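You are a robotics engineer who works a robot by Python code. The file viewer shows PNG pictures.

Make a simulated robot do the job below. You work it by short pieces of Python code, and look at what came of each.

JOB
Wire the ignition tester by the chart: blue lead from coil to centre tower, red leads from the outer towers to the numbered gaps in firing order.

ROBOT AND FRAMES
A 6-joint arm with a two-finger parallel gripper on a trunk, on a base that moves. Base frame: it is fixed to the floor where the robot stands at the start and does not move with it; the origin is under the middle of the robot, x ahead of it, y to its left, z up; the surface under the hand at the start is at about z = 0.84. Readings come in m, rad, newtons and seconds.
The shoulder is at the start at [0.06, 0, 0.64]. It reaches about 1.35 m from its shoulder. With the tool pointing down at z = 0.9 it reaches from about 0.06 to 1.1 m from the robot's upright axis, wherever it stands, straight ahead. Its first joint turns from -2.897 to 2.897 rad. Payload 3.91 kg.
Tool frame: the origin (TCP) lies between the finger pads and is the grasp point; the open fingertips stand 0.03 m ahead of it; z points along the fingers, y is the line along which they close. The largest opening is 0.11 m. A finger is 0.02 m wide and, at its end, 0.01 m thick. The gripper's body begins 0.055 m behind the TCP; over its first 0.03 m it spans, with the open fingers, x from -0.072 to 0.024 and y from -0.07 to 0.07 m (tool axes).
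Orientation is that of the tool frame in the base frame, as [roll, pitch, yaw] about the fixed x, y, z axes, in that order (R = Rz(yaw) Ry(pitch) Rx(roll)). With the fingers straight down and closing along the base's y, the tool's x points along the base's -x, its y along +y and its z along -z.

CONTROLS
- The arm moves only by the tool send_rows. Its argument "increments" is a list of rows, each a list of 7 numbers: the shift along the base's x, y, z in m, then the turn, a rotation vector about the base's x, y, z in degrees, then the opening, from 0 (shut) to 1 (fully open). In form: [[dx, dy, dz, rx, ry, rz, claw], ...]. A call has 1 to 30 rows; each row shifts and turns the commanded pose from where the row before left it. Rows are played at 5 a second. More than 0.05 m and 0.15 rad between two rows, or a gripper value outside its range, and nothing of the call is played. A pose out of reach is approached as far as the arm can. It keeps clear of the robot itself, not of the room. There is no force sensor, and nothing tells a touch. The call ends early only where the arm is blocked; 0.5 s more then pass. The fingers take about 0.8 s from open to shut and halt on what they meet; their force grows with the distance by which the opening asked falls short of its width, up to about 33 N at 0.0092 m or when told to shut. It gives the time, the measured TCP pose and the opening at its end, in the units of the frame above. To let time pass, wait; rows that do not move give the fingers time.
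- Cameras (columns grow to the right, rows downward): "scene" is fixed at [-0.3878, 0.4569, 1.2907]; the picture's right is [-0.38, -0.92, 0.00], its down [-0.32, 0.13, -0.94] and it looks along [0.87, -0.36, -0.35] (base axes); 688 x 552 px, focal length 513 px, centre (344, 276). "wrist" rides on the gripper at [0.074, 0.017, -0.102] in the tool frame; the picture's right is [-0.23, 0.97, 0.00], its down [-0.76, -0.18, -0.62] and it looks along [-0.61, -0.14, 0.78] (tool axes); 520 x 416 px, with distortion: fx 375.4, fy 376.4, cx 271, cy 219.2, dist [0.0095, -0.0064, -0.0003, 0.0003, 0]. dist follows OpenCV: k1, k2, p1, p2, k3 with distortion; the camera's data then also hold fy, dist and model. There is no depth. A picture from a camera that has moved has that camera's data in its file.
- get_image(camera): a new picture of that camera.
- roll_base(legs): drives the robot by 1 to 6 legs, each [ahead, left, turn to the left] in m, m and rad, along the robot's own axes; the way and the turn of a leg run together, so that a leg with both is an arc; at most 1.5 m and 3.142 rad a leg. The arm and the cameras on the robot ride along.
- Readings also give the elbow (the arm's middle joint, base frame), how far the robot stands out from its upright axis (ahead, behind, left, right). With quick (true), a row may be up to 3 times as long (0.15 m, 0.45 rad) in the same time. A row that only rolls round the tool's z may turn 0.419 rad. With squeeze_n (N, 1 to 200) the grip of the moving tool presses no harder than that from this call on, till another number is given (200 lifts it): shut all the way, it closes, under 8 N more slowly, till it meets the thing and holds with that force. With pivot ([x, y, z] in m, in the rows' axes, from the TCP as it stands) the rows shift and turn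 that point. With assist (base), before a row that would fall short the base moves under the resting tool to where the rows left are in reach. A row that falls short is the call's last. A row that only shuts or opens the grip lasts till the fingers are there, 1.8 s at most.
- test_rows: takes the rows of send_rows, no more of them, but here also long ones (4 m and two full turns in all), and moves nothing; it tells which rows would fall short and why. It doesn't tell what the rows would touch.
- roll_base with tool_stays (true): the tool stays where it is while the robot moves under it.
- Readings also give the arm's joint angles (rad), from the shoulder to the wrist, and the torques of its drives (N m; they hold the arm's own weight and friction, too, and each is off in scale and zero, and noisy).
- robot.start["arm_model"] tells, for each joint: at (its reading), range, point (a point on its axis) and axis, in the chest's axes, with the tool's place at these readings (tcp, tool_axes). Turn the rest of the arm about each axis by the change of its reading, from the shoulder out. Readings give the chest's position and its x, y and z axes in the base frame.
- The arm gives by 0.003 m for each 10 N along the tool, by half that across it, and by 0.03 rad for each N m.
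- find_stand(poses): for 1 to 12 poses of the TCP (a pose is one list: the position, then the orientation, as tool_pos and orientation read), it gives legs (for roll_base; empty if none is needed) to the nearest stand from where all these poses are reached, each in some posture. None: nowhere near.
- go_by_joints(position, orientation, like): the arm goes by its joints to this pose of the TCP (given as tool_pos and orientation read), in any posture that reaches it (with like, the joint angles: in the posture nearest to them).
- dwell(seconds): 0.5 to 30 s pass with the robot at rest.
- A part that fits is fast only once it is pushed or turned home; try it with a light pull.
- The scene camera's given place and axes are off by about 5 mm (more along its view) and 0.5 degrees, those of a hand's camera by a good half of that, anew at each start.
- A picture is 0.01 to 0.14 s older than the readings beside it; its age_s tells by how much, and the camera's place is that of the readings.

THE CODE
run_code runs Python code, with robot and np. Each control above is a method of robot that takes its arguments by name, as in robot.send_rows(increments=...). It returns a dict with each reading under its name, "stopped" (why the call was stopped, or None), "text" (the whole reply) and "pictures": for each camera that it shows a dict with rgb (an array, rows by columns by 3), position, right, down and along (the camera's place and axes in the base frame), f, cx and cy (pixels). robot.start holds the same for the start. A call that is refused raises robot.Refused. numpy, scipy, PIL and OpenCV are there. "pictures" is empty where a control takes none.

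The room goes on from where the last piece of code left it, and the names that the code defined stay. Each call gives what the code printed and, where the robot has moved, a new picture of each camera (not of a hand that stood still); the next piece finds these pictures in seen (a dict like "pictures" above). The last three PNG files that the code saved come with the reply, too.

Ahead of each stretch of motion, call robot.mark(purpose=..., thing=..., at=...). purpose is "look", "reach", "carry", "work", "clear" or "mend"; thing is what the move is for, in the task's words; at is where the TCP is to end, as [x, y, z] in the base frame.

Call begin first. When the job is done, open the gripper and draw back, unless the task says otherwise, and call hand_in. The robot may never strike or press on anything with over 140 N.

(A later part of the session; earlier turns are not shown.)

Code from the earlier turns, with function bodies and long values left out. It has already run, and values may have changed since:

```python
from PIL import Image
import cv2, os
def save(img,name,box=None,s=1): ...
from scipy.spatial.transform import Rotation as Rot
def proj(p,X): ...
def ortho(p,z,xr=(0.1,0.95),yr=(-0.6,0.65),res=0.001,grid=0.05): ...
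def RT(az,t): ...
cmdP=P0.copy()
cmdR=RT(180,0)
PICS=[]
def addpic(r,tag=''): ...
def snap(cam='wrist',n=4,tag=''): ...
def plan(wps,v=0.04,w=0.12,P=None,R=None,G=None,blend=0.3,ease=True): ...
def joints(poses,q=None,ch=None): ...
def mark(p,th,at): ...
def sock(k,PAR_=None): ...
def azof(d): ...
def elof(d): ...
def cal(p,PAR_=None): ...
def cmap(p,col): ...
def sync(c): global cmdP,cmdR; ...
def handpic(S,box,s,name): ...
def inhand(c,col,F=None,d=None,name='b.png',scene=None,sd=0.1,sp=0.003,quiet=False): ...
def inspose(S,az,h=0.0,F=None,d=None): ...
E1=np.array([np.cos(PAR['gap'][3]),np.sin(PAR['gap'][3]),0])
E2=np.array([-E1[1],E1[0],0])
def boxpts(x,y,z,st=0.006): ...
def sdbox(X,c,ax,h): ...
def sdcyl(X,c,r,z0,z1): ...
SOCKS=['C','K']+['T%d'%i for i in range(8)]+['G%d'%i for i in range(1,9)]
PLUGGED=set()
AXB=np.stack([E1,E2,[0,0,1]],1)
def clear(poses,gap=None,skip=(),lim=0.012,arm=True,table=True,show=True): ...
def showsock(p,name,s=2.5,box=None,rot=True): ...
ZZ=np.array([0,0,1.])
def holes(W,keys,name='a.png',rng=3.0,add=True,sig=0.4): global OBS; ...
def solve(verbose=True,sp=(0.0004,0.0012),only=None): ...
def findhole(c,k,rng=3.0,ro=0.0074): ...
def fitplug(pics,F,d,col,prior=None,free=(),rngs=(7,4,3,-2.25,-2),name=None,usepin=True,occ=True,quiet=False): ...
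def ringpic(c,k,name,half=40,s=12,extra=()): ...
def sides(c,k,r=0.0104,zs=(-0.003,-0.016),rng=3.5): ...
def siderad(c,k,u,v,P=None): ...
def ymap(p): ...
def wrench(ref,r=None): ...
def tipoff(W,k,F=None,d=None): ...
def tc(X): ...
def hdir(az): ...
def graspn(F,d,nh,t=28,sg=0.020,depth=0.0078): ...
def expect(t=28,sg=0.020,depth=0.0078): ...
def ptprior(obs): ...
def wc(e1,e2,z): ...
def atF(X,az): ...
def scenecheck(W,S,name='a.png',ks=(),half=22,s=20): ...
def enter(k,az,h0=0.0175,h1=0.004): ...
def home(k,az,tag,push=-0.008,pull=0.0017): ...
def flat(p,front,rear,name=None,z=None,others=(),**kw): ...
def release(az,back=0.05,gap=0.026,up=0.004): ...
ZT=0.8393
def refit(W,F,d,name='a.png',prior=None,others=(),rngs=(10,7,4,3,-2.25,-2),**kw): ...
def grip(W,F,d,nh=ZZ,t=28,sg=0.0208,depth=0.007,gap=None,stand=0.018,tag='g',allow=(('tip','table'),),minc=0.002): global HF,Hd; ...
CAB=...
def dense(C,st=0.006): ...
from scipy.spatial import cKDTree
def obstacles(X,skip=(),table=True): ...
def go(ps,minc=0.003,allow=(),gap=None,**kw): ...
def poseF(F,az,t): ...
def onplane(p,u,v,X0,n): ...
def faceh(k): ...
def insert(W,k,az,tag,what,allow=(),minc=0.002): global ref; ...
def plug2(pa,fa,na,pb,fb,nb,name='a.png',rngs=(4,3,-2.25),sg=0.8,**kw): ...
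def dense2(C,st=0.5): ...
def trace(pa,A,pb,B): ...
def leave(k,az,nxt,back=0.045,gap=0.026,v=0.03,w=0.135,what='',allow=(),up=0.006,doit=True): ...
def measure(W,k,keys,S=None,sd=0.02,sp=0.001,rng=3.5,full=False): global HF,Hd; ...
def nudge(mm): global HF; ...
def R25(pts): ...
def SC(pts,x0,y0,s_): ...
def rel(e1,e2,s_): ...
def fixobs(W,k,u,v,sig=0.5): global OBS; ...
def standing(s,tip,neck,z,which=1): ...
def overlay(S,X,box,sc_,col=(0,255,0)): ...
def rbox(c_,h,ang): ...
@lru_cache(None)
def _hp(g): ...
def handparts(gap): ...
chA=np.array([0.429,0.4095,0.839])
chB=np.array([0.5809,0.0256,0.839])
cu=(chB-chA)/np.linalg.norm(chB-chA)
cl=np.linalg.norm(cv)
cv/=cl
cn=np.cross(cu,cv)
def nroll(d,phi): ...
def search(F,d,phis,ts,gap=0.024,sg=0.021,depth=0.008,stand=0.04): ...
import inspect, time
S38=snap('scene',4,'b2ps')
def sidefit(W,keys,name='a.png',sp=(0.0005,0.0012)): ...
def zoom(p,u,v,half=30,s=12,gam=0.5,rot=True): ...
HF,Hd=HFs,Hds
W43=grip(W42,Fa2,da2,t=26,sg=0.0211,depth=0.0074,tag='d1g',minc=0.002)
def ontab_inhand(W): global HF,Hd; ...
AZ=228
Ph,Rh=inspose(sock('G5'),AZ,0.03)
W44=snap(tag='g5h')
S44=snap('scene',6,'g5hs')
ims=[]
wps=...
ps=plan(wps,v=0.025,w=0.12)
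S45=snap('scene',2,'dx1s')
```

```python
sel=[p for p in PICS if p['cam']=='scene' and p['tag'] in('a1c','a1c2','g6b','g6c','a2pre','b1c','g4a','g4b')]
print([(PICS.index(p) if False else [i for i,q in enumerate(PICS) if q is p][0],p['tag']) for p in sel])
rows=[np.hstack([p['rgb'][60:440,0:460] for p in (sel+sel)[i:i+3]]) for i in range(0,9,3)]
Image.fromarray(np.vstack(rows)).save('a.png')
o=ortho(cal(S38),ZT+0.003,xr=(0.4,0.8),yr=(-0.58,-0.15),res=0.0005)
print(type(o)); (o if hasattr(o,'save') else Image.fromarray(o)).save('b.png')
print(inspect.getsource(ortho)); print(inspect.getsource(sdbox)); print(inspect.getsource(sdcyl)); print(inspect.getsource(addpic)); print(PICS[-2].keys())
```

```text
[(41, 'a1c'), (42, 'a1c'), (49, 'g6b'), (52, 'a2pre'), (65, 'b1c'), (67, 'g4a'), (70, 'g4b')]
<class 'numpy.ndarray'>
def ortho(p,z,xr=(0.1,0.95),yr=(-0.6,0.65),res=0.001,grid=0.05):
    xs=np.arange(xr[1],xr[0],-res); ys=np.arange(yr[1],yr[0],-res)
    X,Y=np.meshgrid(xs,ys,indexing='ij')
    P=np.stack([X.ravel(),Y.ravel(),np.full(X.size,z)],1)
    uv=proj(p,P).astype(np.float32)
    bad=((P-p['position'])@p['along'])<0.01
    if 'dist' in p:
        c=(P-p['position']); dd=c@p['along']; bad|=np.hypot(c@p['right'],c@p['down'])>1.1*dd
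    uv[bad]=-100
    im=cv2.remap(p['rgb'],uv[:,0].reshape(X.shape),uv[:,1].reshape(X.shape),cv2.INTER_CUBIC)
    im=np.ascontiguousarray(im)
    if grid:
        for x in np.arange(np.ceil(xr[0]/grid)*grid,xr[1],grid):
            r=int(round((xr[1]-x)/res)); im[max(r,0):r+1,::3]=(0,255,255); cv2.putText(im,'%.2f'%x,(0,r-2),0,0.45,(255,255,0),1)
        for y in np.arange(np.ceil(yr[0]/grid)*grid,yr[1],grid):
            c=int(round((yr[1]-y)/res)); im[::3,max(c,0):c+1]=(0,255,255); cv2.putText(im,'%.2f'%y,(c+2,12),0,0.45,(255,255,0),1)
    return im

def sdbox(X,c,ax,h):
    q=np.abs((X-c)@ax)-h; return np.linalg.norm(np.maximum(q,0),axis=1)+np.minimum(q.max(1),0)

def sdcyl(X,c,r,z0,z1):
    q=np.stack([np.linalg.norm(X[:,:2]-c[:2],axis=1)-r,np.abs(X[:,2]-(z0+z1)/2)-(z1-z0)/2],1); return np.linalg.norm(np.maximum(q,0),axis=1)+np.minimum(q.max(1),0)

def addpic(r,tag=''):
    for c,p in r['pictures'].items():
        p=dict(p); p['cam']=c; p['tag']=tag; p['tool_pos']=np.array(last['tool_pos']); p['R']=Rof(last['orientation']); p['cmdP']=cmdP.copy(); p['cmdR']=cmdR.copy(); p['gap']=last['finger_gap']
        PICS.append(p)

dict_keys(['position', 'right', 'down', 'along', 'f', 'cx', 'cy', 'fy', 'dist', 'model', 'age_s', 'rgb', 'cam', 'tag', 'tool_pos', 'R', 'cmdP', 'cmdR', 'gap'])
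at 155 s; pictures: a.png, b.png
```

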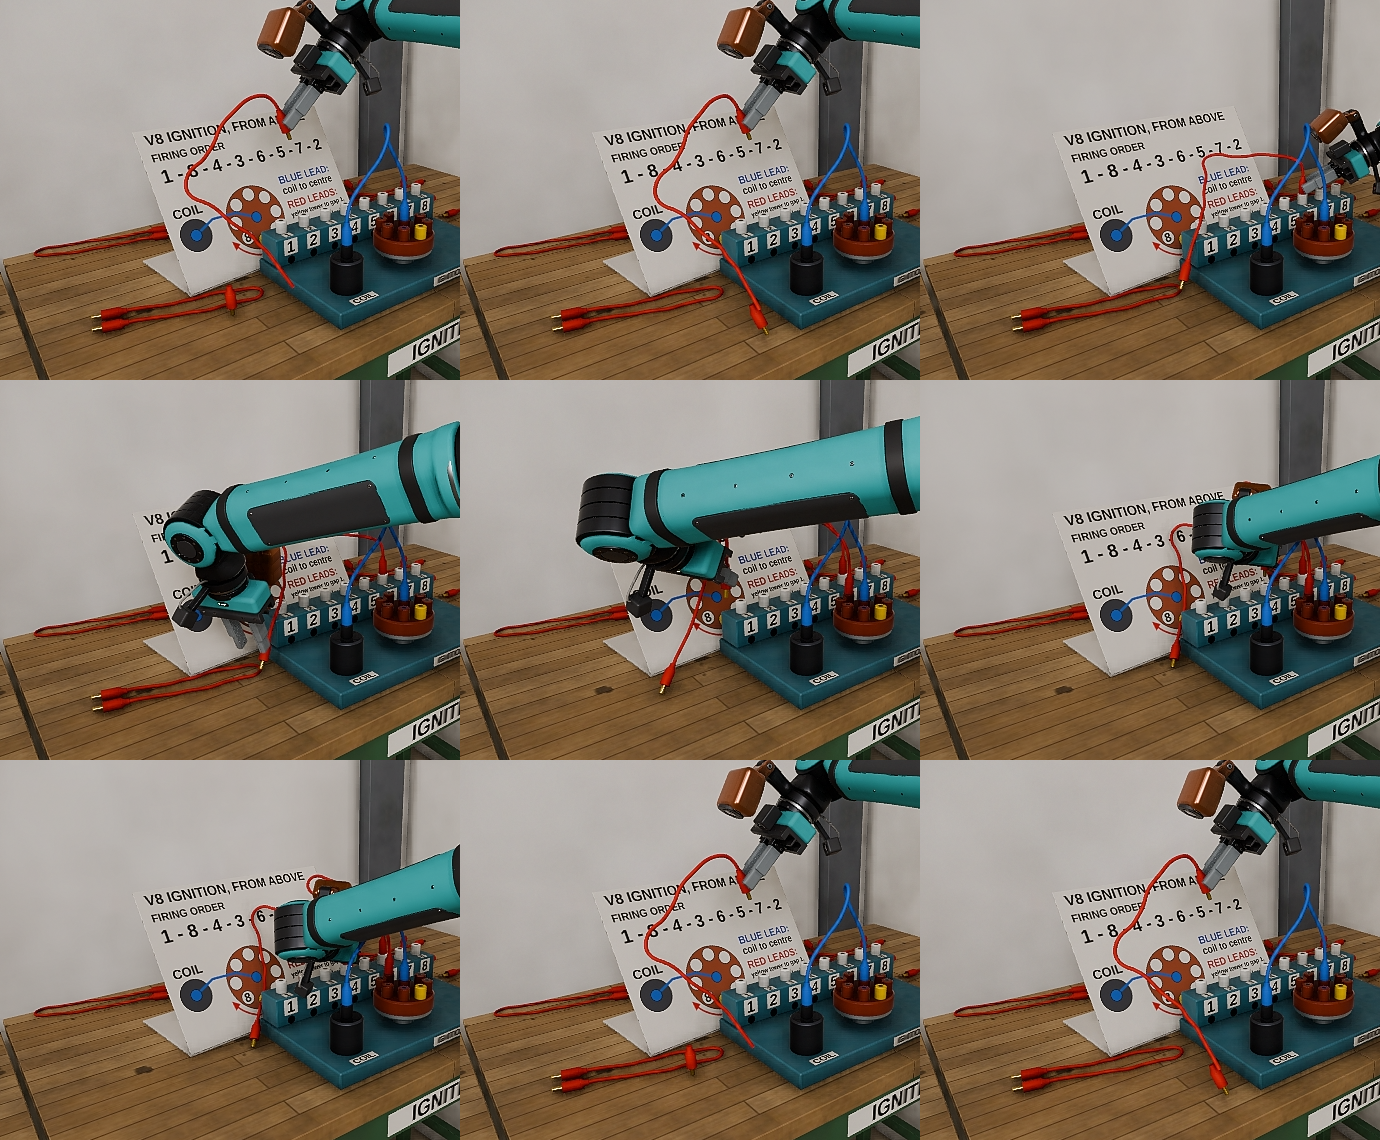

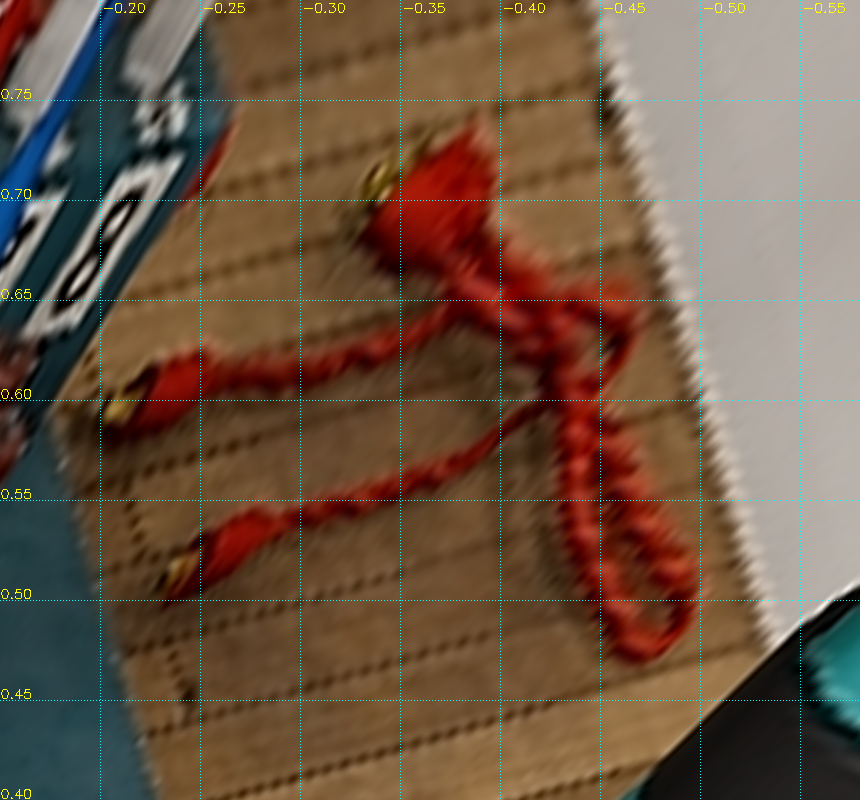

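```python
NS=23; NECK=0.0392
def skew(v):
    S=np.zeros(v.shape[:-1]+(3,3)); S[...,0,1]=-v[...,2];S[...,0,2]=v[...,1];S[...,1,0]=v[...,2];S[...,1,2]=-v[...,0];S[...,2,0]=-v[...,1];S[...,2,1]=v[...,0]; return S
HB=[((0,0,-0.08),(0.024,0.062,0.025)),((-0.082,0,-0.072),(0.021,0.04,0.033)),((-0.04,0,-0.075),(0.018,0.03,0.015)),((0,0,-0.17),(0.04,0.04,0.07)),((0.07,0.017,-0.115),(0.022,0.018,0.018)),((0,0.016,-0.015),(0.01,0.007,0.043)),((0,-0.016,-0.015),(0.01,0.007,0.043)),((-0.08,0,-0.13),(0.012,0.012,0.03)),((-0.05,0,-0.15),(0.04,0.012,0.01))]
HBc=np.array([b[0] for b in HB]);HBh=np.array([b[1] for b in HB])
def envsetup(cabs=()):
    global EBc,EBa,EBh,ECy,ECab
    B=[(np.array([0.2504,0.0058,0.8093])+E2*0.335,AXB,[0.585,0.335,0.03]),(np.array([0.4096,0.0452,0.845]),AXB,[0.206,0.122,0.026]),
       ((sock('G1')+sock('G8'))/2*[1,1,0]+[0,0,0.885]-E2*0.004,AXB,[0.198,0.026,0.038]),((chA+chB)/2+cv*cl/2,np.stack([cu,cv,cn],1),[np.linalg.norm(chB-chA)/2,cl/2,0.004])]
    EBc=np.array([b[0] for b in B]);EBa=np.array([b[1] for b in B]);EBh=np.array([b[2] for b in B])
    C=[(*sock('C')[:2],0.054,0.86,0.929),(*sock('K')[:2],0.028,0.86,0.927)]+[(*sock(k)[:2],0.01,0.9,sock(k)[2]+(0.03 if k in PLUGGED else 0)) for k in SOCKS]
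    ECy=np.array(C); ECab=cKDTree(np.vstack([dense(CAB[k],0.002) for k in cabs])) if cabs else None
def _bx(q): return np.linalg.norm(np.maximum(q,0),axis=-1)+np.minimum(q.max(-1),0)
def envsd(X,hand):
    d=[_bx(np.abs(np.einsum('nbi,bij->nbj',X[:,None]-EBc,EBa))-EBh)]
    d.append(_bx(np.stack([np.linalg.norm(X[:,None,:2]-ECy[:,:2],axis=2)-ECy[:,2],np.abs(X[:,2:3]-(ECy[:,3]+ECy[:,4])/2)-(ECy[:,4]-ECy[:,3])/2],-1)).min(1)[:,None])
    d.append(ECab.query(X)[0][:,None]-0.003 if ECab is not None else np.ones((len(X),1)))
    d.append(_bx(np.abs(((X-hand[0])@hand[1])[:,None]-HBc)-HBh).min(1)[:,None] if hand else np.ones((len(X),1)))
    return np.hstack(d)
class Rod:
    def __init__(s,side=1,L=0.46,Lg=0.115,mp=0.15,kt=0.8,mu=0.6,turn=175,rU=0.02):
        s.l=L/NS; s.mu=mu; s.mp=mp; s.side=side
        a=(np.arange(NS+1))*s.l-L/2; w=np.clip((np.pi*rU/2+s.l/2-np.abs(a))/s.l,0,1); ang=np.radians(turn)*w/w.sum()*side
        s.Rr=Rot.from_rotvec(np.outer(ang,[0,0,1])).as_matrix(); s.Q=np.tile(np.eye(3),(NS+1,1,1))
        s.K=np.tile(Lg**3/s.l*np.array([kt,1,1]),(NS+1,1)); s.K[[0,-1]]*=2; s.prev=None
        s.link=np.r_[np.repeat(np.arange(NS),3),[NS]*4]; s.off=np.r_[np.tile(np.array([1,2,3])/3*s.l,NS),0.015,0.026,0.036,0.0505]
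        s.rad=np.r_[[0.003]*(3*NS),0.0084,0.0084,0.0084,0.0035]; s.m=np.r_[[s.l/3]*(3*NS),mp/4*np.ones(4)]
        s.mask=(s.link[:,None]>=np.arange(NS+1)[None]).astype(float)
    def base(s,P,R,F=None,d=None):
        F=HF if F is None else F; d=Hd if d is None else d
        t=-(R@d); y=R[:,1]-t*(t@R[:,1]); y/=np.linalg.norm(y); s.p0=P+R@F+t*NECK; s.R0=np.stack([t,y,np.cross(t,y)],1); s.hand=(P,R)
    def fk(s):
        M=s.Rr@s.Q; Rs=np.empty_like(M); R=s.R0
        for i in range(NS+1): R=R@M[i]; Rs[i]=R
        N=s.p0+np.vstack([np.zeros(3),np.cumsum(Rs[:-1,:,0]*s.l,0)]); s.Rs,s.N=Rs,N; s.X=N[s.link]+Rs[s.link,:,0]*s.off[:,None]; return s.X
    def relax(s,it=12,tol=2e-4,mx=0.004):
        X=s.fk(); X0=X.copy() if s.prev is None else s.prev; kc=300.
        for _ in range(it):
            n=len(X); e=2e-4; D=envsd(np.vstack([X,X+[e,0,0],X+[0,e,0],X+[0,0,e]]),s.hand).reshape(4,n,-1)
            G=(D[1:]-D[0]).transpose(1,2,0)/e; pen=s.rad[:,None]-D[0]; pen[:4,-1]=-1
            f=np.outer(s.m,[0,0,-1.]); H=np.tile(np.eye(3)*0.02,(n,1,1))
            for i,j in zip(*np.where(pen>-0.0005)):
                g=G[i,j]/(np.linalg.norm(G[i,j])+1e-9); k=kc*(0.15 if j==5 else 1); Nn=k*max(pen[i,j],0); f[i]+=Nn*g; H[i]+=k*np.outer(g,g)*(1 if pen[i,j]>0 else 0.3)
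                if j<5 and Nn>0:
                    T=np.eye(3)-np.outer(g,g); sl=T@(X[i]-X0[i]); kf=s.mu*min(Nn,0.6)/max(np.linalg.norm(sl),1e-4); f[i]-=kf*sl; H[i]+=kf*T
            J=(-skew(X[:,None]-s.N[None])@s.Rs[None])*s.mask[:,:,None,None]; J=J.transpose(0,2,1,3).reshape(n,3,-1)
            th=Rot.from_matrix(s.Q).as_rotvec(); Jf=J.reshape(3*n,-1)
            A=Jf.T@(H@J).reshape(3*n,-1)+np.diag(s.K.ravel()*1.5)
            dq=np.linalg.solve(A,Jf.T@f.ravel()-(s.K*th).ravel()); mv=np.abs(Jf@dq).max()
            if mv>mx: dq*=mx/mv
            s.Q=s.Q@Rot.from_rotvec(dq.reshape(-1,3)).as_matrix(); X=s.fk()
            if mv<tol: break
        s.prev=X.copy(); return mv
    def moveto(s,P,R,st=0.004,sw=0.025,it=8):
        P0,R0=s.hand; rv=Rot.from_matrix(R@R0.T).as_rotvec(); n=int(max(np.linalg.norm(P-P0)/st,np.linalg.norm(rv)/sw))+1
        for i in range(1,n+1):
            old=s.X.copy(); s.base(P0+(P-P0)*i/n,Rot.from_rotvec(rv*i/n).as_matrix()@R0,*s.Fd); s.hold(old); s.relax(it)
    def hold(s,old):
        X=s.fk(); n=len(X); J=(-skew(X[:,None]-s.N[None])@s.Rs[None])*s.mask[:,:,None,None]; Jf=J.transpose(0,2,1,3).reshape(3*n,-1)
        w=np.repeat(np.clip((s.link-2)/10,0,1)**2*30,3); dq=np.linalg.solve(Jf.T@(w[:,None]*Jf)+np.diag(s.K.ravel()),Jf.T@(w*(old-X).ravel()))
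        s.Q=s.Q@Rot.from_rotvec(dq.reshape(-1,3)).as_matrix()
    def start(s,P,R,F=None,d=None):
        s.Fd=(HF.copy() if F is None else F,Hd.copy() if d is None else d); s.base(P,R,*s.Fd); s.prev=None; s.relax(40); return s
    def settle(s,n=15):
        for i in range(n): s.relax(8)
    def free(s):
        d=s.Rs[-1][:,0]; F=s.N[-1]+d*NECK; return F,d
    def say(s,t=''):
        F,d=s.free(); print(t,'free plug',tc(F),'az %.0f el %.0f'%(azof(d)%360,elof(d)),'apex',tc(s.N[s.N[:,2].argmax()]))
def drawrod(S,Xs,box=(0,60,640,440),sc_=1.5):
    c=cal(S); im=cv2.resize(S['rgb'][box[1]:box[3],box[0]:box[2]],None,fx=sc_,fy=sc_,interpolation=cv2.INTER_CUBIC)
    for X,col in zip(Xs,[(0,255,0),(0,255,255),(255,255,0),(255,0,255),(255,255,255),(0,0,255)]*5):
        cv2.polylines(im,[np.round((proj(c,X)-box[:2]+0.5)*sc_).astype(np.int32)],False,col,1,cv2.LINE_AA)
    return im
import copy
PL0=set(PLUGGED); PLUGGED.clear(); PLUGGED.update({'K','C'}); envsetup()
t0=time.time(); S=PICS[42]; out=[]
for Lg,mp in((0.09,0.1),(0.105,0.1),(0.12,0.1),(0.12,0.25)):
    r=Rod(1,Lg=Lg,mp=mp); r.Fd=expect(28,0.021,0.0076); r.base(S['tool_pos'],S['R'],*r.Fd); r.relax(400,mx=0.01); r.settle(10); r.say(); out.append(r.X.copy())
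print(time.time()-t0)
Image.fromarray(drawrod(S,out,box=(100,60,460,400),sc_=3)).save('a.png')
PLUGGED.update(PL0)
```

```text
free plug [-0.215  0.021 -0.103] az 244 el -31 apex [-0.233  0.096  0.223]
 free plug [-0.232  0.03  -0.099] az 253 el -55 apex [-0.231  0.092  0.228]
 free plug [-0.245  0.044 -0.098] az 269 el -67 apex [-0.23   0.089  0.23 ]
 free plug [-0.214  0.028 -0.099] az 268 el -59 apex [-0.23   0.087  0.23 ]
4.486340045928955
at 155 s; pictures: a.png
```

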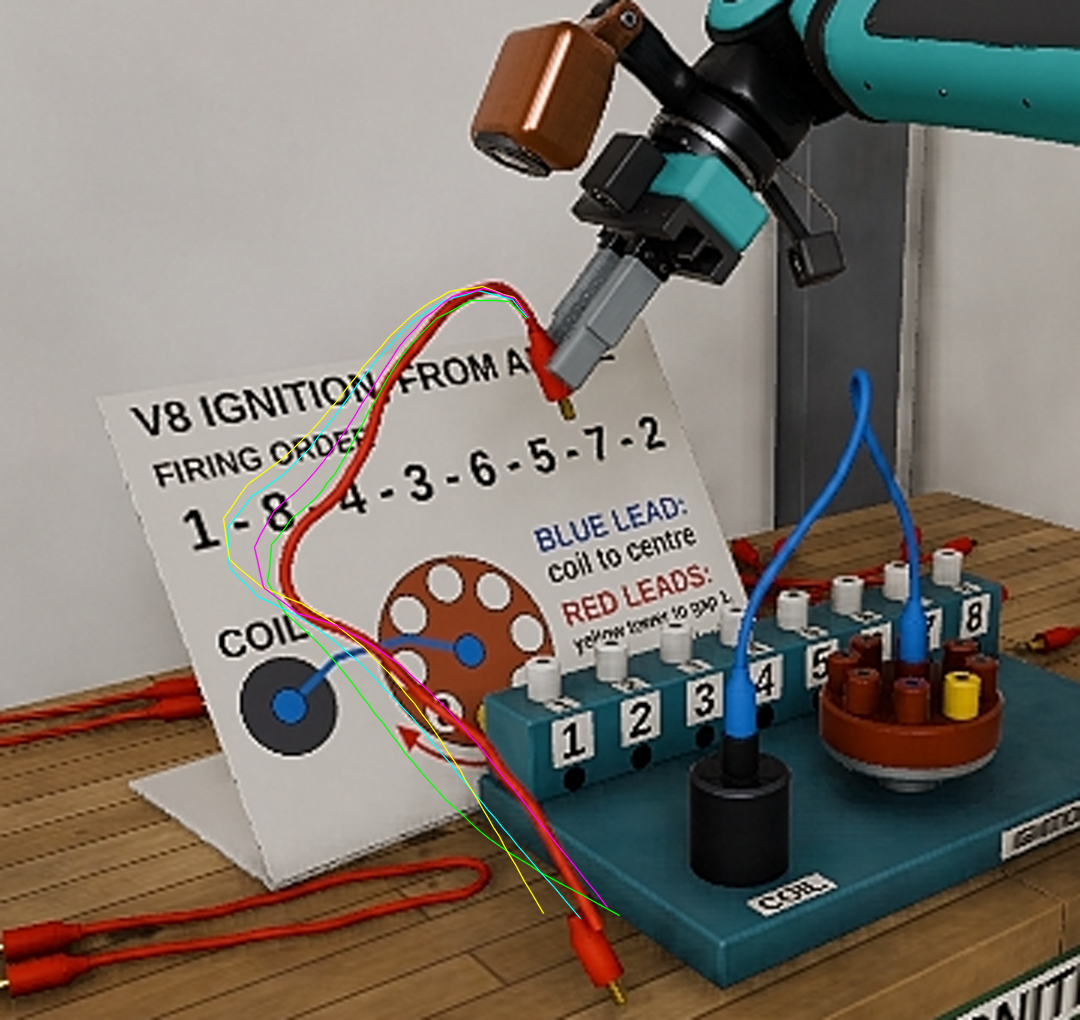

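```python
def simpath(r,ps,every=0,tr=None):
    for i,(P,R,g) in enumerate(ps):
        r.moveto(P,R)
        if tr is not None: tr.append(r.X.copy())
        if every and i%every==0: r.say(str(i))
    r.settle(8); return r
P0_,R0_=W43['tool_pos'],W43['R']
wps=[(*poseF(wc(0.275,0.057,0.88),118,22),0),(*poseF(wc(0.20,0.04,0.965),160,-5),0),(*poseF(wc(0.125,0.035,0.995),210,-45),0),(Ph+hdir(AZ)*0.055+[0,0,0.006],Rh,0),(Ph,Rh,0)]
pf=plan(wps,v=0.03,w=0.135,P=P0_,R=R0_); pb=ps
envsetup(['X']); t0=time.time(); o1=[];o2=[]
for Lg,mp,mu in((0.09,0.15,0.5),(0.11,0.25,0.5),(0.10,0.15,0.25)):
    r=Rod(1,Lg=Lg,mp=mp,mu=mu,turn=170).start(P0_,R0_); r.say('start'); simpath(r,pf); r.say('hover'); o1.append(r.X.copy()); simpath(r,pb); r.say('back'); o2.append(r.X.copy())
print(time.time()-t0)
Image.fromarray(np.hstack([drawrod(S44,o1,box=(240,120,580,340),sc_=2.2),drawrod(S45,o2,box=(240,120,580,340),sc_=2.2)])).save('a.png')
```

```text
start free plug [ 0.291  0.142 -0.103] az 106 el 3 apex [ 0.336  0.064 -0.104]
hover free plug [ 0.279  0.246 -0.104] az 0 el -1 apex [0.051 0.134 0.092]
back free plug [ 0.256  0.265 -0.103] az 51 el 3 apex [0.328 0.078 0.043]
start free plug [ 0.29   0.142 -0.103] az 106 el 2 apex [ 0.336  0.064 -0.104]
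hover free plug [ 0.239  0.199 -0.105] az 357 el -16 apex [0.063 0.119 0.097]
back free plug [ 0.234  0.209 -0.104] az 79 el -1 apex [0.328 0.078 0.043]
start free plug [ 0.291  0.142 -0.103] az 106 el 3 apex [ 0.336  0.064 -0.104]
hover free plug [ 0.081  0.287 -0.104] az 72 el -4 apex [0.05  0.143 0.094]
back free plug [ 0.085  0.285 -0.104] az 84 el -2 apex [0.328 0.078 0.043]
17.405659675598145
at 155 s; pictures: a.png
```

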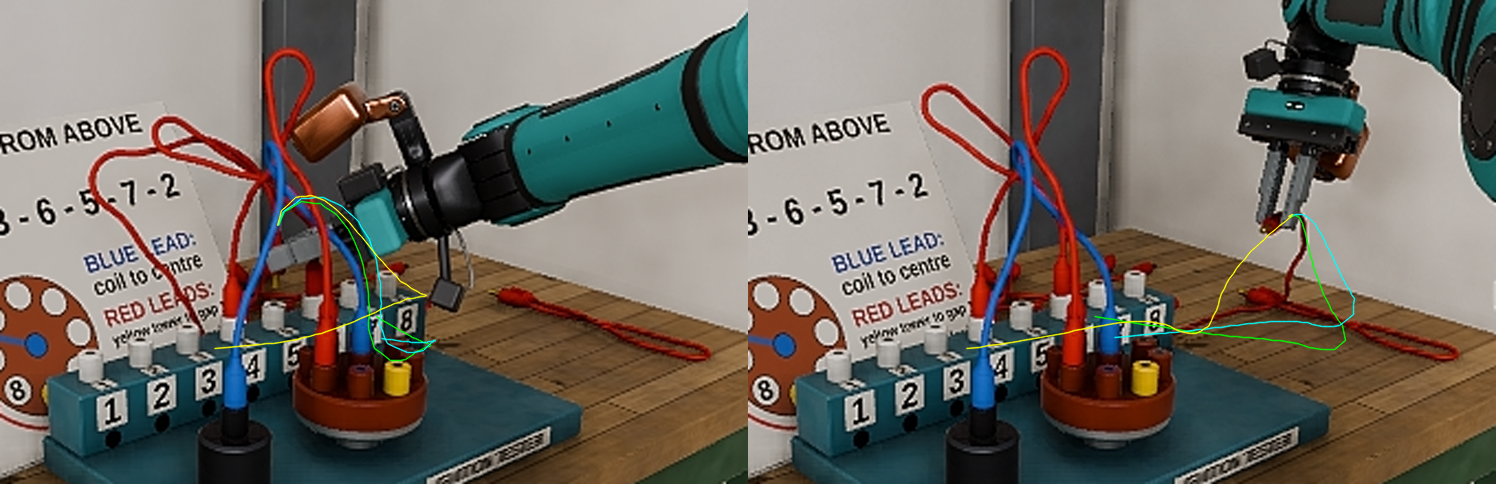

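```python
def mk(side,L=0.46,lam=0.5,mp=0.35,EI=0.0017,kt=1.0,mu=0.4,turn=172):
    r=Rod(side,L=L,Lg=EI**(1/3),mp=mp,kt=kt,mu=mu,turn=turn); r.m[:3*NS]*=lam; return r
t0=time.time(); o1=[];o2=[]
PS=[dict(lam=0.6,mp=0.3,EI=0.0017,mu=0.25),dict(lam=0.3,mp=0.42,EI=0.0017,mu=0.25),dict(lam=0.6,mp=0.3,EI=0.0025,mu=0.25),dict(lam=0.3,mp=0.42,EI=0.0025,mu=0.5),dict(lam=1.0,mp=0.15,EI=0.0025,mu=0.3),dict(lam=1.0,mp=0.15,EI=0.0017,mu=0.12)]
for k in PS:
    r=mk(1,**k).start(P0_,R0_); simpath(r,pf); r.say('hover'); o1.append(r.X.copy()); simpath(r,pb); r.say('   back'); o2.append(r.X.copy())
print(time.time()-t0)
Image.fromarray(np.hstack([drawrod(S44,o1,box=(240,120,580,340),sc_=2.2),drawrod(S45,o2,box=(240,120,580,340),sc_=2.2)])).save('a.png')
```

```text
hover free plug [ 0.23   0.152 -0.101] az 246 el -41 apex [0.063 0.179 0.115]
   back free plug [ 0.235  0.151 -0.104] az 103 el -2 apex [0.328 0.078 0.043]
hover free plug [ 0.224  0.148 -0.099] az 248 el -63 apex [0.205 0.185 0.138]
   back free plug [ 0.243  0.148 -0.105] az 108 el -9 apex [0.328 0.078 0.043]
hover free plug [ 0.096  0.213 -0.098] az 240 el -64 apex [0.087 0.313 0.133]
   back free plug [ 0.223  0.174 -0.104] az 100 el -4 apex [0.328 0.078 0.043]
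hover free plug [ 0.221  0.153 -0.098] az 252 el -69 apex [0.206 0.174 0.144]
   back free plug [ 0.238  0.152 -0.105] az 110 el -13 apex [0.328 0.078 0.043]
hover free plug [ 0.229  0.155 -0.101] az 248 el -42 apex [0.062 0.18  0.114]
   back free plug [ 0.223  0.141 -0.103] az 105 el -0 apex [0.328 0.078 0.043]
hover free plug [ 0.165  0.177 -0.104] az 252 el -25 apex [0.03  0.198 0.107]
   back free plug [ 0.232  0.048 -0.103] az 133 el 1 apex [0.328 0.078 0.043]
39.062124252319336
at 155 s; pictures: a.png
```

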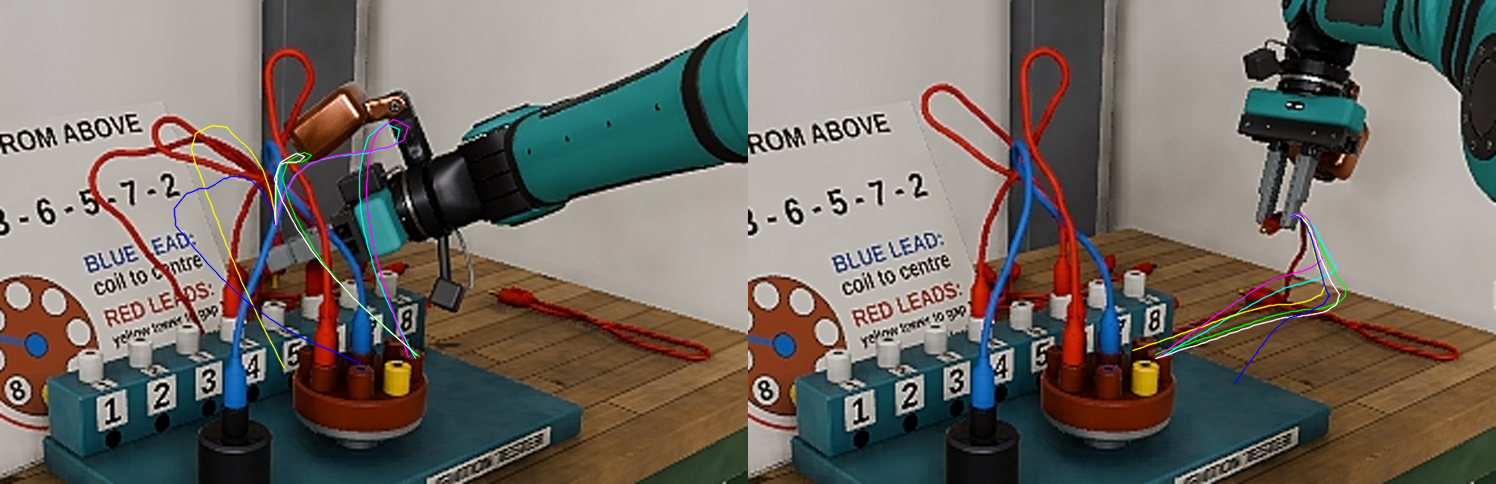

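```python
PS=[dict(lam=0.7,mp=0.27,EI=0.0022,mu=0.2),dict(lam=0.7,mp=0.27,EI=0.0017,mu=0.2),dict(lam=0.7,mp=0.27,EI=0.0022,mu=0.35)]
gp=lambda tag:[p for p in PICS if p['tag']==tag][0]
PLUGGED.clear(); PLUGGED.update({'K','C','G6','T4'}); envsetup()
o1=[];o2=[]
for k in PS:
    r=mk(1,**k).start(gp('b1g')['tool_pos'],gp('b1g')['R']); r.say('start')
    simpath(r,[(gp('b1g')['tool_pos']+[0,0,0.06],gp('b1g')['R'],0),(gp('b1c')['tool_pos'],gp('b1c')['R'],0)]); r.say('b1c'); o1.append(r.X.copy())
    simpath(r,[(gp(t)['tool_pos'],gp(t)['R'],0) for t in('g4a','g4b')]); r.say('g4b'); o2.append(r.X.copy())
PLUGGED.update(PL0)
print(azof(gp('g4b')['R'][:,0]), azof(gp('g6b')['R'][:,0]))
Image.fromarray(np.hstack([drawrod(PICS[65],o1,box=(100,120,440,380),sc_=2.2),drawrod(PICS[70],o2,box=(100,120,440,380),sc_=2.2)])).save('a.png')
```

```text
start free plug [-0.476  0.218 -0.103] az 89 el 2 apex [-0.439  0.206 -0.104]
b1c free plug [-0.467  0.219 -0.104] az 95 el -2 apex [-0.25   0.069  0.134]
g4b free plug [-0.368  0.274 -0.103] az 87 el -29 apex [-0.096  0.16   0.084]
start free plug [-0.476  0.218 -0.103] az 89 el 2 apex [-0.439  0.206 -0.104]
b1c free plug [-0.471  0.22  -0.103] az 93 el 2 apex [-0.25   0.07   0.132]
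g4b free plug [-0.389  0.264 -0.105] az 89 el -21 apex [-0.08   0.154  0.078]
start free plug [-0.476  0.218 -0.103] az 87 el 2 apex [-0.439  0.206 -0.104]
b1c free plug [-0.473  0.219 -0.102] az 90 el 5 apex [-0.251  0.071  0.131]
g4b free plug [-0.417  0.234 -0.105] az 100 el -18 apex [-0.063  0.153  0.072]
138.31201174458073 -102.90322000549585
at 155 s; pictures: a.png
```

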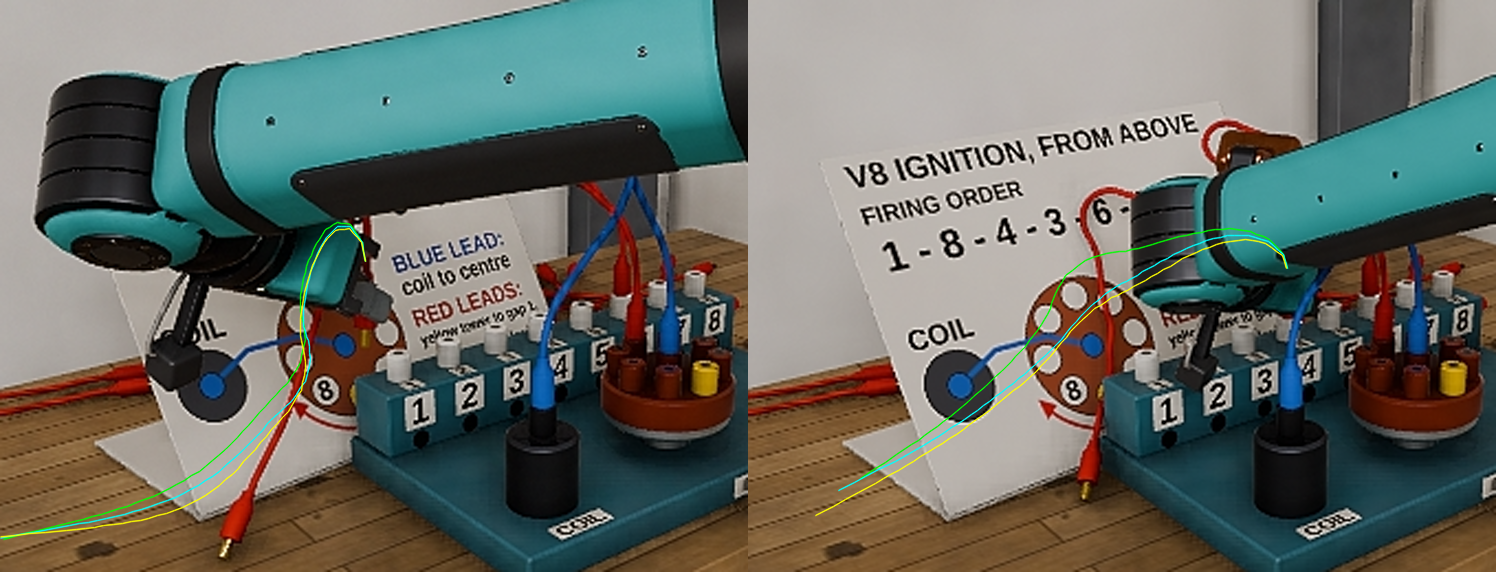

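```python
src=inspect.getsource(Rod.relax).replace("max(np.linalg.norm(sl),1e-4)","max(np.linalg.norm(sl),s.fl)").replace("if mv<tol: break","if mv<tol and _>2: break")
import textwrap; exec(textwrap.dedent(src)); Rod.relax=relax; Rod.fl=6e-4; RELAXSRC=textwrap.dedent(src)
PS=[dict(lam=0.7,mp=0.27,EI=0.0022,mu=0.15),dict(lam=0.5,mp=0.35,EI=0.0028,mu=0.2),dict(lam=0.3,mp=0.42,EI=0.0022,mu=0.15),dict(lam=1.0,mp=0.15,EI=0.0028,mu=0.2)]
PLUGGED.clear(); PLUGGED.update({'K','C','G6','T4'}); envsetup()
o1=[];o2=[];o3=[];o4=[]
for k in PS:
    r=mk(1,**k).start(gp('b1g')['tool_pos'],gp('b1g')['R'])
    simpath(r,[(gp('b1g')['tool_pos']+[0,0,0.06],gp('b1g')['R'],0),(gp('b1c')['tool_pos'],gp('b1c')['R'],0)]); r.say('b1c'); o1.append(r.X.copy())
    simpath(r,[(gp(t)['tool_pos'],gp(t)['R'],0) for t in('g4a','g4b')]); r.say('g4b'); o2.append(r.X.copy())
PLUGGED.update(PL0); envsetup()
for k in PS:
    r=mk(1,**k).start(P0_,R0_); simpath(r,pf); r.say('hover'); o3.append(r.X.copy()); simpath(r,pb); r.say('   back'); o4.append(r.X.copy())
Image.fromarray(np.vstack([np.hstack([drawrod(PICS[65],o1,box=(100,120,440,380),sc_=2),drawrod(PICS[70],o2,box=(100,120,440,380),sc_=2)]),np.hstack([drawrod(S44,o3,box=(240,120,580,340),sc_=2),drawrod(S45,o4,box=(240,120,580,340),sc_=2)])])).save('a.png')
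```

```text
b1c free plug [-0.429  0.237 -0.105] az 95 el -18 apex [-0.244  0.085  0.139]
g4b free plug [-0.302  0.311 -0.102] az 67 el -40 apex [-0.187  0.172  0.109]
b1c free plug [-0.437  0.227 -0.105] az 100 el -19 apex [-0.248  0.085  0.141]
g4b free plug [-0.312  0.279 -0.101] az 88 el -47 apex [-0.193  0.207  0.13 ]
b1c free plug [-0.429  0.232 -0.105] az 100 el -22 apex [-0.248  0.084  0.143]
g4b free plug [-0.3    0.283 -0.101] az 87 el -50 apex [-0.19   0.209  0.135]
b1c free plug [-0.434  0.235 -0.105] az 94 el -15 apex [-0.244  0.086  0.137]
g4b free plug [-0.275  0.333 -0.101] az 48 el -40 apex [-0.191  0.158  0.097]
hover free plug [ 0.06   0.198 -0.098] az 211 el -64 apex [0.055 0.222 0.129]
   back free plug [ 0.236  0.172 -0.104] az 97 el -2 apex [0.328 0.078 0.043]
hover free plug [-0.037  0.18  -0.098] az 313 el -65 apex [-0.135  0.148  0.148]
   back free plug [ 0.254  0.17  -0.105] az 101 el -12 apex [0.328 0.078 0.043]
hover free plug [-0.031  0.18  -0.099] az 308 el -63 apex [-0.135  0.155  0.146]
   back free plug [ 0.258  0.169 -0.105] az 103 el -14 apex [0.328 0.078 0.043]
hover free plug [ 0.01   0.2   -0.086] az 198 el -67 apex [0.047 0.318 0.142]
   back free plug [ 0.238  0.174 -0.104] az 96 el -1 apex [0.328 0.078 0.043]
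at 155 s; pictures: a.png
```

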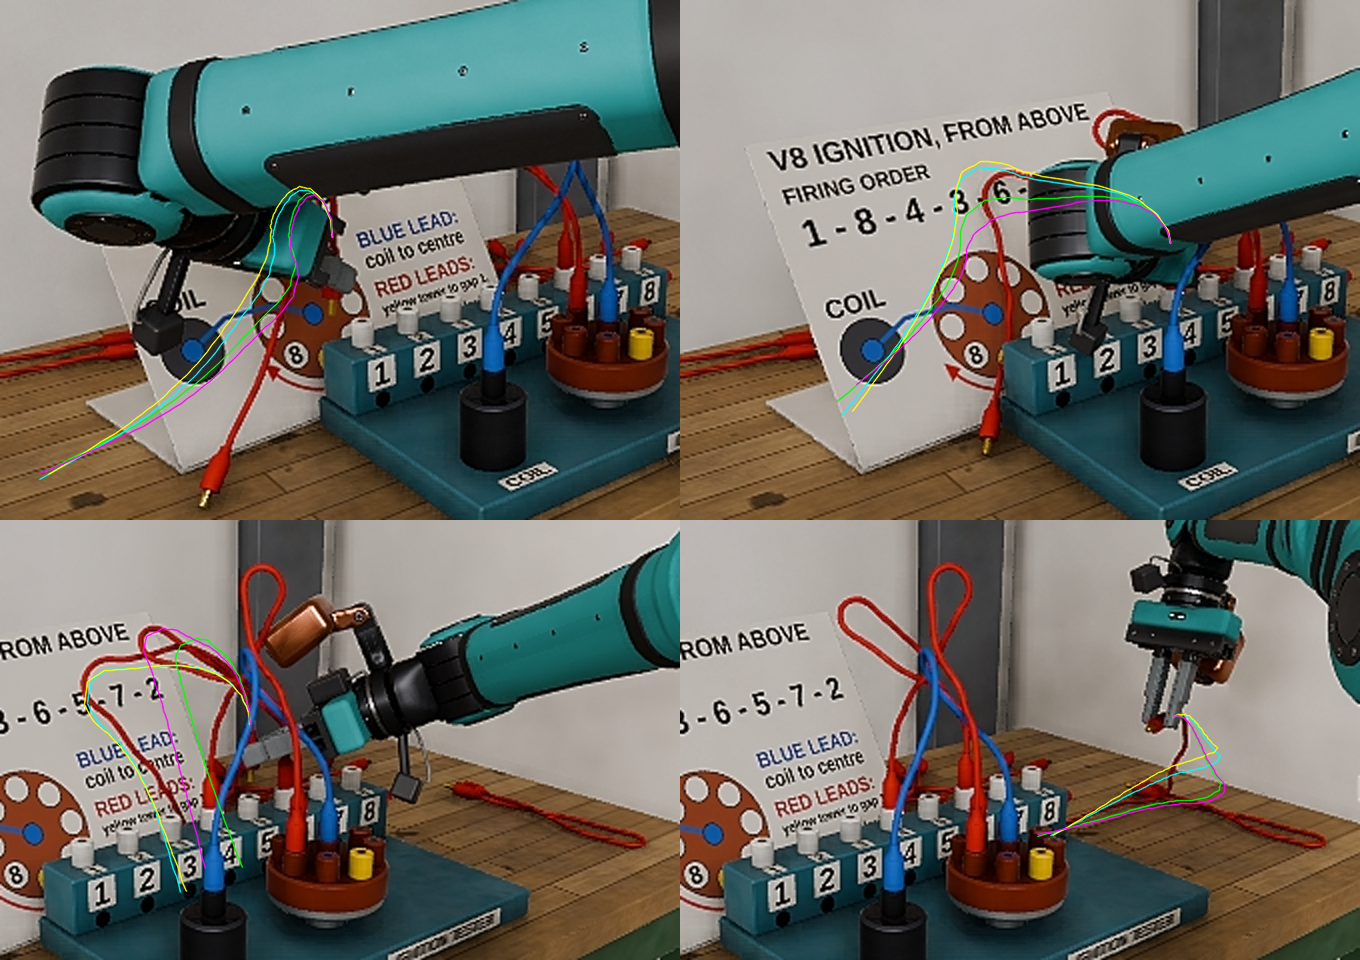

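```python
PS=[dict(lam=0.5,mp=0.35,EI=0.0026,mu=0.2),dict(lam=0.7,mp=0.27,EI=0.0022,mu=0.15),dict(lam=0.5,mp=0.35,EI=0.0024,mu=0.4)]
# rough trace of lead B's loop
sc=cal(S45); nB=np.cross(sock('G4')-sock('T2'),ZZ); nB/=np.linalg.norm(nB)
pts=SC([(513,600),(513,520),(503,430),(470,370),(435,310),(422,230),(425,160),(462,130),(498,165),(485,230),(440,305),(400,365),(365,420),(345,490),(340,545)],260,110,4)
CAB['B']=np.array([onplane(sc,u,v,sock('T2'),nB) for u,v in pts]); print([tuple(tc(c)) for c in CAB['B'][::2]].__repr__().replace('np.float64',''))
print('chart',tc(chA),tc(chB),tc(chA+cv*cl))
envsetup(['blue'])
R0s=[]
for k in PS:
    r=mk(1,**k).start(P0_,R0_); simpath(r,[(cmdP,cmdR,0)]); R0s.append(r); r.say('now')
def topview(trs,name='a.png',ext=(-0.6,0.6,-0.3,0.55),sc_=1000):
    W_,H_=int((ext[1]-ext[0])*sc_),int((ext[3]-ext[2])*sc_); im=np.full((H_+420,W_,3),255,np.uint8)
    f=lambda X:np.round(np.c_[((np.atleast_2d(X)-sock('C'))@E1-ext[0])*sc_,(ext[3]-(np.atleast_2d(X)-sock('C'))@E2)*sc_]).astype(np.int32)
    g=lambda X:np.round(np.c_[((np.atleast_2d(X)-sock('C'))@E1-ext[0])*sc_,H_+400-(np.atleast_2d(X)[:,2]-ZT)*sc_]).astype(np.int32)
    for a,b,c,d in((-0.585,0.585,-0.118,0.552),(-0.205,0.205,-0.076,0.168),(-0.198,0.198,0.108,0.16)): cv2.polylines(im,[f([wc(a,c,0),wc(b,c,0),wc(b,d,0),wc(a,d,0)])],True,(120,120,120),1)
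    cv2.polylines(im,[f([chA,chB,chB+cv*cl,chA+cv*cl])],True,(0,0,0),1); cv2.line(im,(0,H_+400),(W_,H_+400),(0,0,0),1)
    for k in SOCKS: cv2.circle(im,tuple(f(sock(k))[0].tolist()),int(0.01*sc_),(200,0,0) if k in PLUGGED else (100,100,100),1); cv2.circle(im,tuple(g(sock(k))[0].tolist()),3,(100,100,100),1)
    cv2.circle(im,tuple(f(sock('K'))[0].tolist()),int(0.028*sc_),(0,0,0),1)
    for k,C in CAB.items():
        for h in(f,g): cv2.polylines(im,[h(C)],False,(150,150,255) if k=='blue' else (255,170,170),2)
    for tr,col in zip(trs,[(0,150,0),(0,0,220),(220,0,220),(230,120,0),(0,160,160),(120,60,0)]*3):
        for h in(f,g):
            cv2.polylines(im,[h(np.array([X[-1] for X in tr]))],False,col,1); cv2.polylines(im,[h(tr[-1])],False,col,2); cv2.polylines(im,[h(tr[-1][-5:])],False,col,7)
    cv2.polylines(im,[f(np.array([X[0] for X in trs[0]]))],False,(0,0,0),1)
    Image.fromarray(im).save(name)
def trial(R0s,ps,name='a.png'):
    trs=[];rs=[]
    for r0 in R0s:
        r=copy.deepcopy(r0); tr=[r.X.copy()]; simpath(r,ps,tr=tr); tr.append(r.X.copy()); r.say(); trs.append(tr); rs.append(r)
    if name: topview(trs,name)
    return rs,trs
AZ=152; Ph,Rh=inspose(sock('G3'),AZ,0.03); Pi,_=inspose(sock('G3'),AZ,0)
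wps=[(*poseF(wc(0.33,-0.02,1.15),170,-15),0),(*poseF(wc(0.22,-0.13,1.2),205,-30),0),(*poseF(wc(-0.2,-0.13,1.2),195,-30),0),(*poseF(wc(-0.33,-0.03,1.13),190,-45),0),(*poseF(wc(-0.30,0.02,1.04),175,-58),0),(Ph+hdir(AZ)*0.12+[0,0,0.03],Rh,0),(Ph,Rh,0),(Pi,Rh,0)]
ps=plan(wps,v=0.03,w=0.12); print(len(ps)); clear(ps,lim=0.015); print(np.degrees(joints(ps)).round(0)[::4])
rs,trs=trial(R0s,ps)
```

```text
[((-0.041), (0.0), (0.045)), ((-0.04), (0.011), (0.118)), ((-0.034), (0.063), (0.161)), ((-0.033), (0.072), (0.224)), ((-0.039), (0.019), (0.228)), ((-0.034), (0.059), (0.164)), ((-0.028), (0.119), (0.1)), ((-0.025), (0.141), (0.032))]
chart [-0.343  0.166 -0.112] [ 0.068  0.205 -0.112] [-0.356  0.305  0.155]
now free plug [ 0.276  0.137 -0.105] az 109 el -16 apex [0.348 0.082 0.043]
now free plug [ 0.256  0.144 -0.104] az 104 el -5 apex [0.328 0.078 0.043]
now free plug [ 0.28   0.136 -0.105] az 108 el -15 apex [0.348 0.082 0.043]
49
close: tip-G3 3.9@48, body-~blue 4.3@44
[[ 24.  16.  76.  11. 102.  36.]
 [ 24.   9.  76.   4.  96.  12.]
 [ 27.   3.  76.   4.  88. -14.]
 [ 33.  -8.  84.  17.  86. -42.]
 [ 32. -17.  91.  24.  88. -52.]
 [ 16. -24.  96.  17.  83. -35.]
 [ -8. -28.  98.   5.  80.  -9.]
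 [-35. -27.  98. -10.  80.  19.]
 [-49. -23. 102. -25.  69.  40.]
 [-54. -18. 111. -47.  60.  66.]
 [-49. -15. 118. -64.  62.  89.]
 [-37. -11. 119. -70.  60.  96.]
 [-29.  -7. 120. -75.  52. 100.]]
 free plug [-0.214  0.137 -0.098] az 182 el -70 apex [-0.204  0.199  0.16 ]
 free plug [-0.217  0.111 -0.101] az 179 el -46 apex [-0.186  0.256  0.119]
 free plug [-0.017  0.093 -0.04 ] az 190 el -53 apex [0.036 0.24  0.166]
at 155 s; pictures: a.png
```

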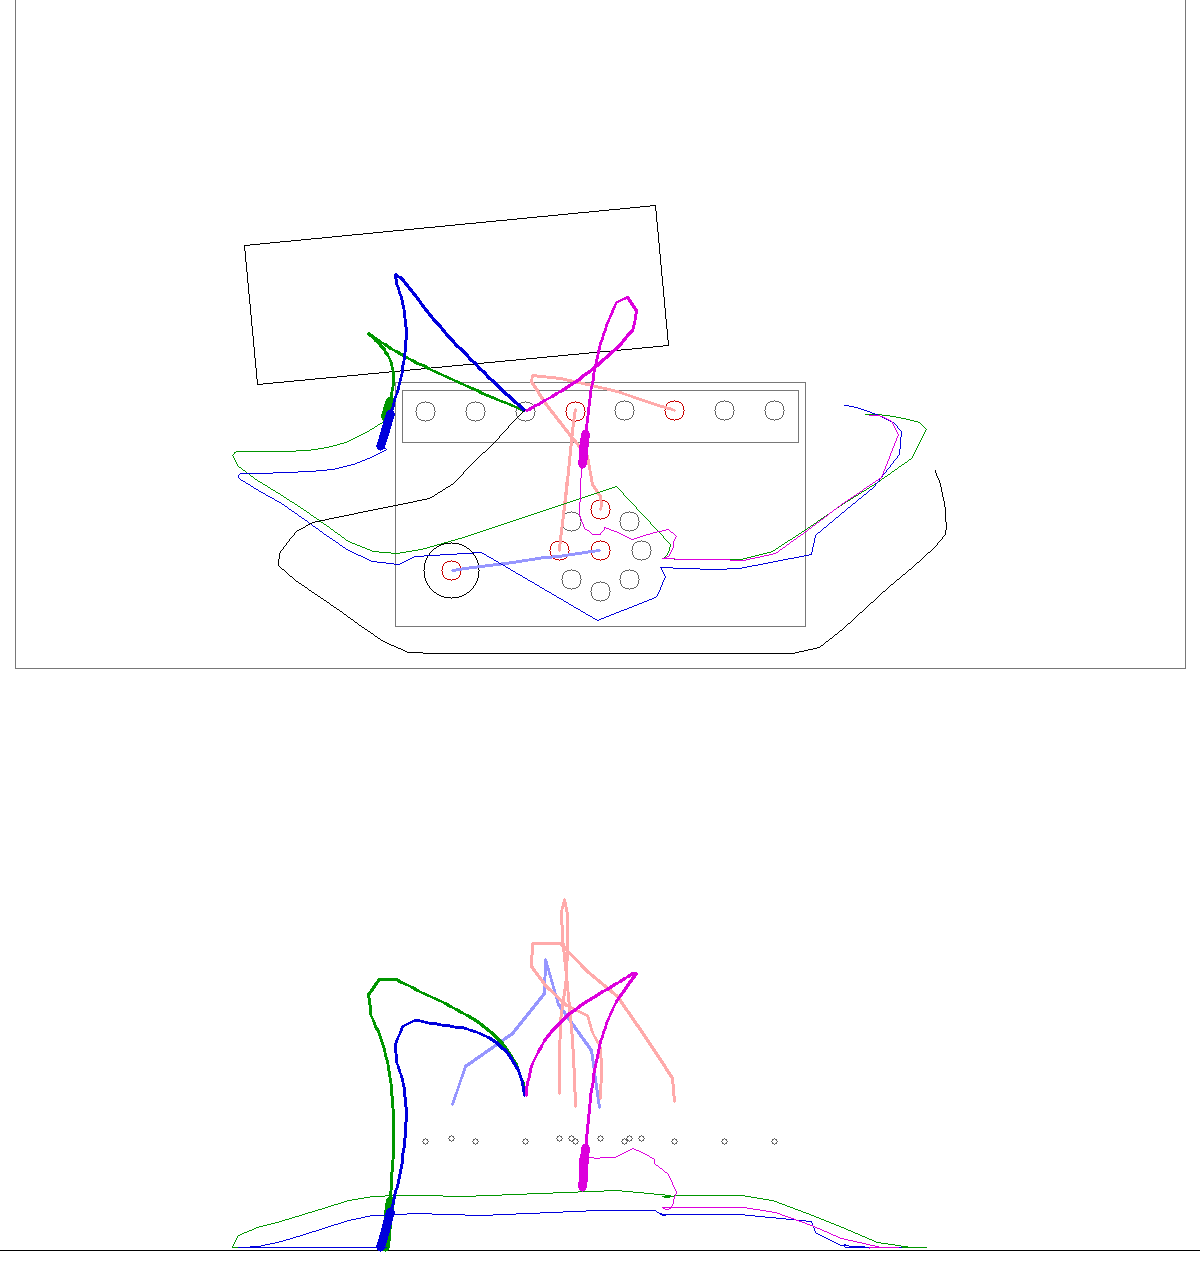

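```python
for k in('blue','X','B'):
    D_=dense(CAB[k],0.004); CAB0=globals().setdefault('CAB0',{}); CAB0[k]=D_[D_[:,2]<sock('C')[2]+0.11]
def envs(keys=('blue','X','B')):
    global ECab
    envsetup(); L=[dense(CAB[k],0.002) for k in keys]; ECab=cKDTree(np.vstack([D_[D_[:,2]<sock('C')[2]+0.11] for D_ in L]))
envs()
def option(k,A,side,start,par=0,az0=None,t0=-50,back=0.11,leave_=True):
    F_,d_=expect(26,0.021,0.0075); az0=A if az0 is None else az0
    R=RT(az0,t0); r=mk(side,**PS[par]); r.Fd=(F_,d_); r.base(wc(start[0],start[1],1.2)-R@F_,R,F_,d_); r.relax(300,mx=0.012)
    Ph,Rh=inspose(sock(k),A,0.03,F_,d_); Pi,_=inspose(sock(k),A,0,F_,d_)
    ps=[(wc(*start)-R@F_,R,0),(Ph+hdir(A)*back+[0,0,0.02],Rh,0),(Ph,Rh,0),(Pi,Rh,0)]
    tr=[r.X.copy()]; simpath(r,ps,tr=tr)
    if leave_:
        r.hand=None; r.settle(20)
    tr.append(r.X.copy()); r.say('%s A%d side%+d p%d'%(k,A,side,par)); return tr
trs=[option('G3',150,-1,(-0.33,0.05,1.03),p) for p in(0,2)]+[option('T3',82,-1,(-0.33,0.05,1.03),p) for p in(0,2)]+[option('G5',228,-1,(0.3,0.05,1.03),p) for p in(0,2)]
topview(trs,'a.png')
trs=[option('G7',290,1,(0.35,0.1,1.03),0),option('T5',290,1,(0.35,0.08,1.03),0),option('T6',286,1,(0.35,0.05,1.03),0),option('G8',295,1,(0.4,0.1,1.03),0),option('T0',225,1,(0.0,-0.25,1.03),0),option('T7',260,1,(0.3,-0.05,1.03),0)]
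topview(trs,'b.png')
```

```text
G3 A150 side-1 p0 free plug [-0.226  0.038 -0.1  ] az 90 el -53 apex [-0.122 -0.01   0.134]
G3 A150 side-1 p2 free plug [-0.229  0.058 -0.101] az 85 el -41 apex [-0.085  0.034  0.103]
T3 A82 side-1 p0 free plug [-0.219 -0.022 -0.098] az 87 el -70 apex [-0.172 -0.051  0.163]
T3 A82 side-1 p2 free plug [-0.221 -0.037 -0.098] az 92 el -67 apex [-0.164 -0.067  0.161]
G5 A228 side-1 p0 free plug [ 0.22   0.128 -0.098] az 254 el -72 apex [0.184 0.16  0.166]
G5 A228 side-1 p2 free plug [ 0.226  0.147 -0.098] az 269 el -68 apex [0.183 0.168 0.164]
G7 A290 side+1 p0 free plug [ 0.218  0.051 -0.098] az 328 el -75 apex [0.186 0.014 0.163]
T5 A290 side+1 p0 free plug [ 0.224 -0.035 -0.098] az 302 el -66 apex [ 0.166 -0.065  0.159]
T6 A286 side+1 p0 free plug [ 0.224 -0.067 -0.098] az 306 el -67 apex [ 0.17  -0.104  0.159]
G8 A295 side+1 p0 free plug [ 0.257  0.053 -0.098] az 330 el -73 apex [0.222 0.008 0.161]
T0 A225 side+1 p0 free plug [-0.084 -0.117 -0.228] az 318 el -84 apex [-0.043 -0.077  0.084]
T7 A260 side+1 p0 free plug [-0.016 -0.126 -0.229] az 344 el -83 apex [ 0.004 -0.079  0.084]
at 155 s; pictures: a.png, b.png
```

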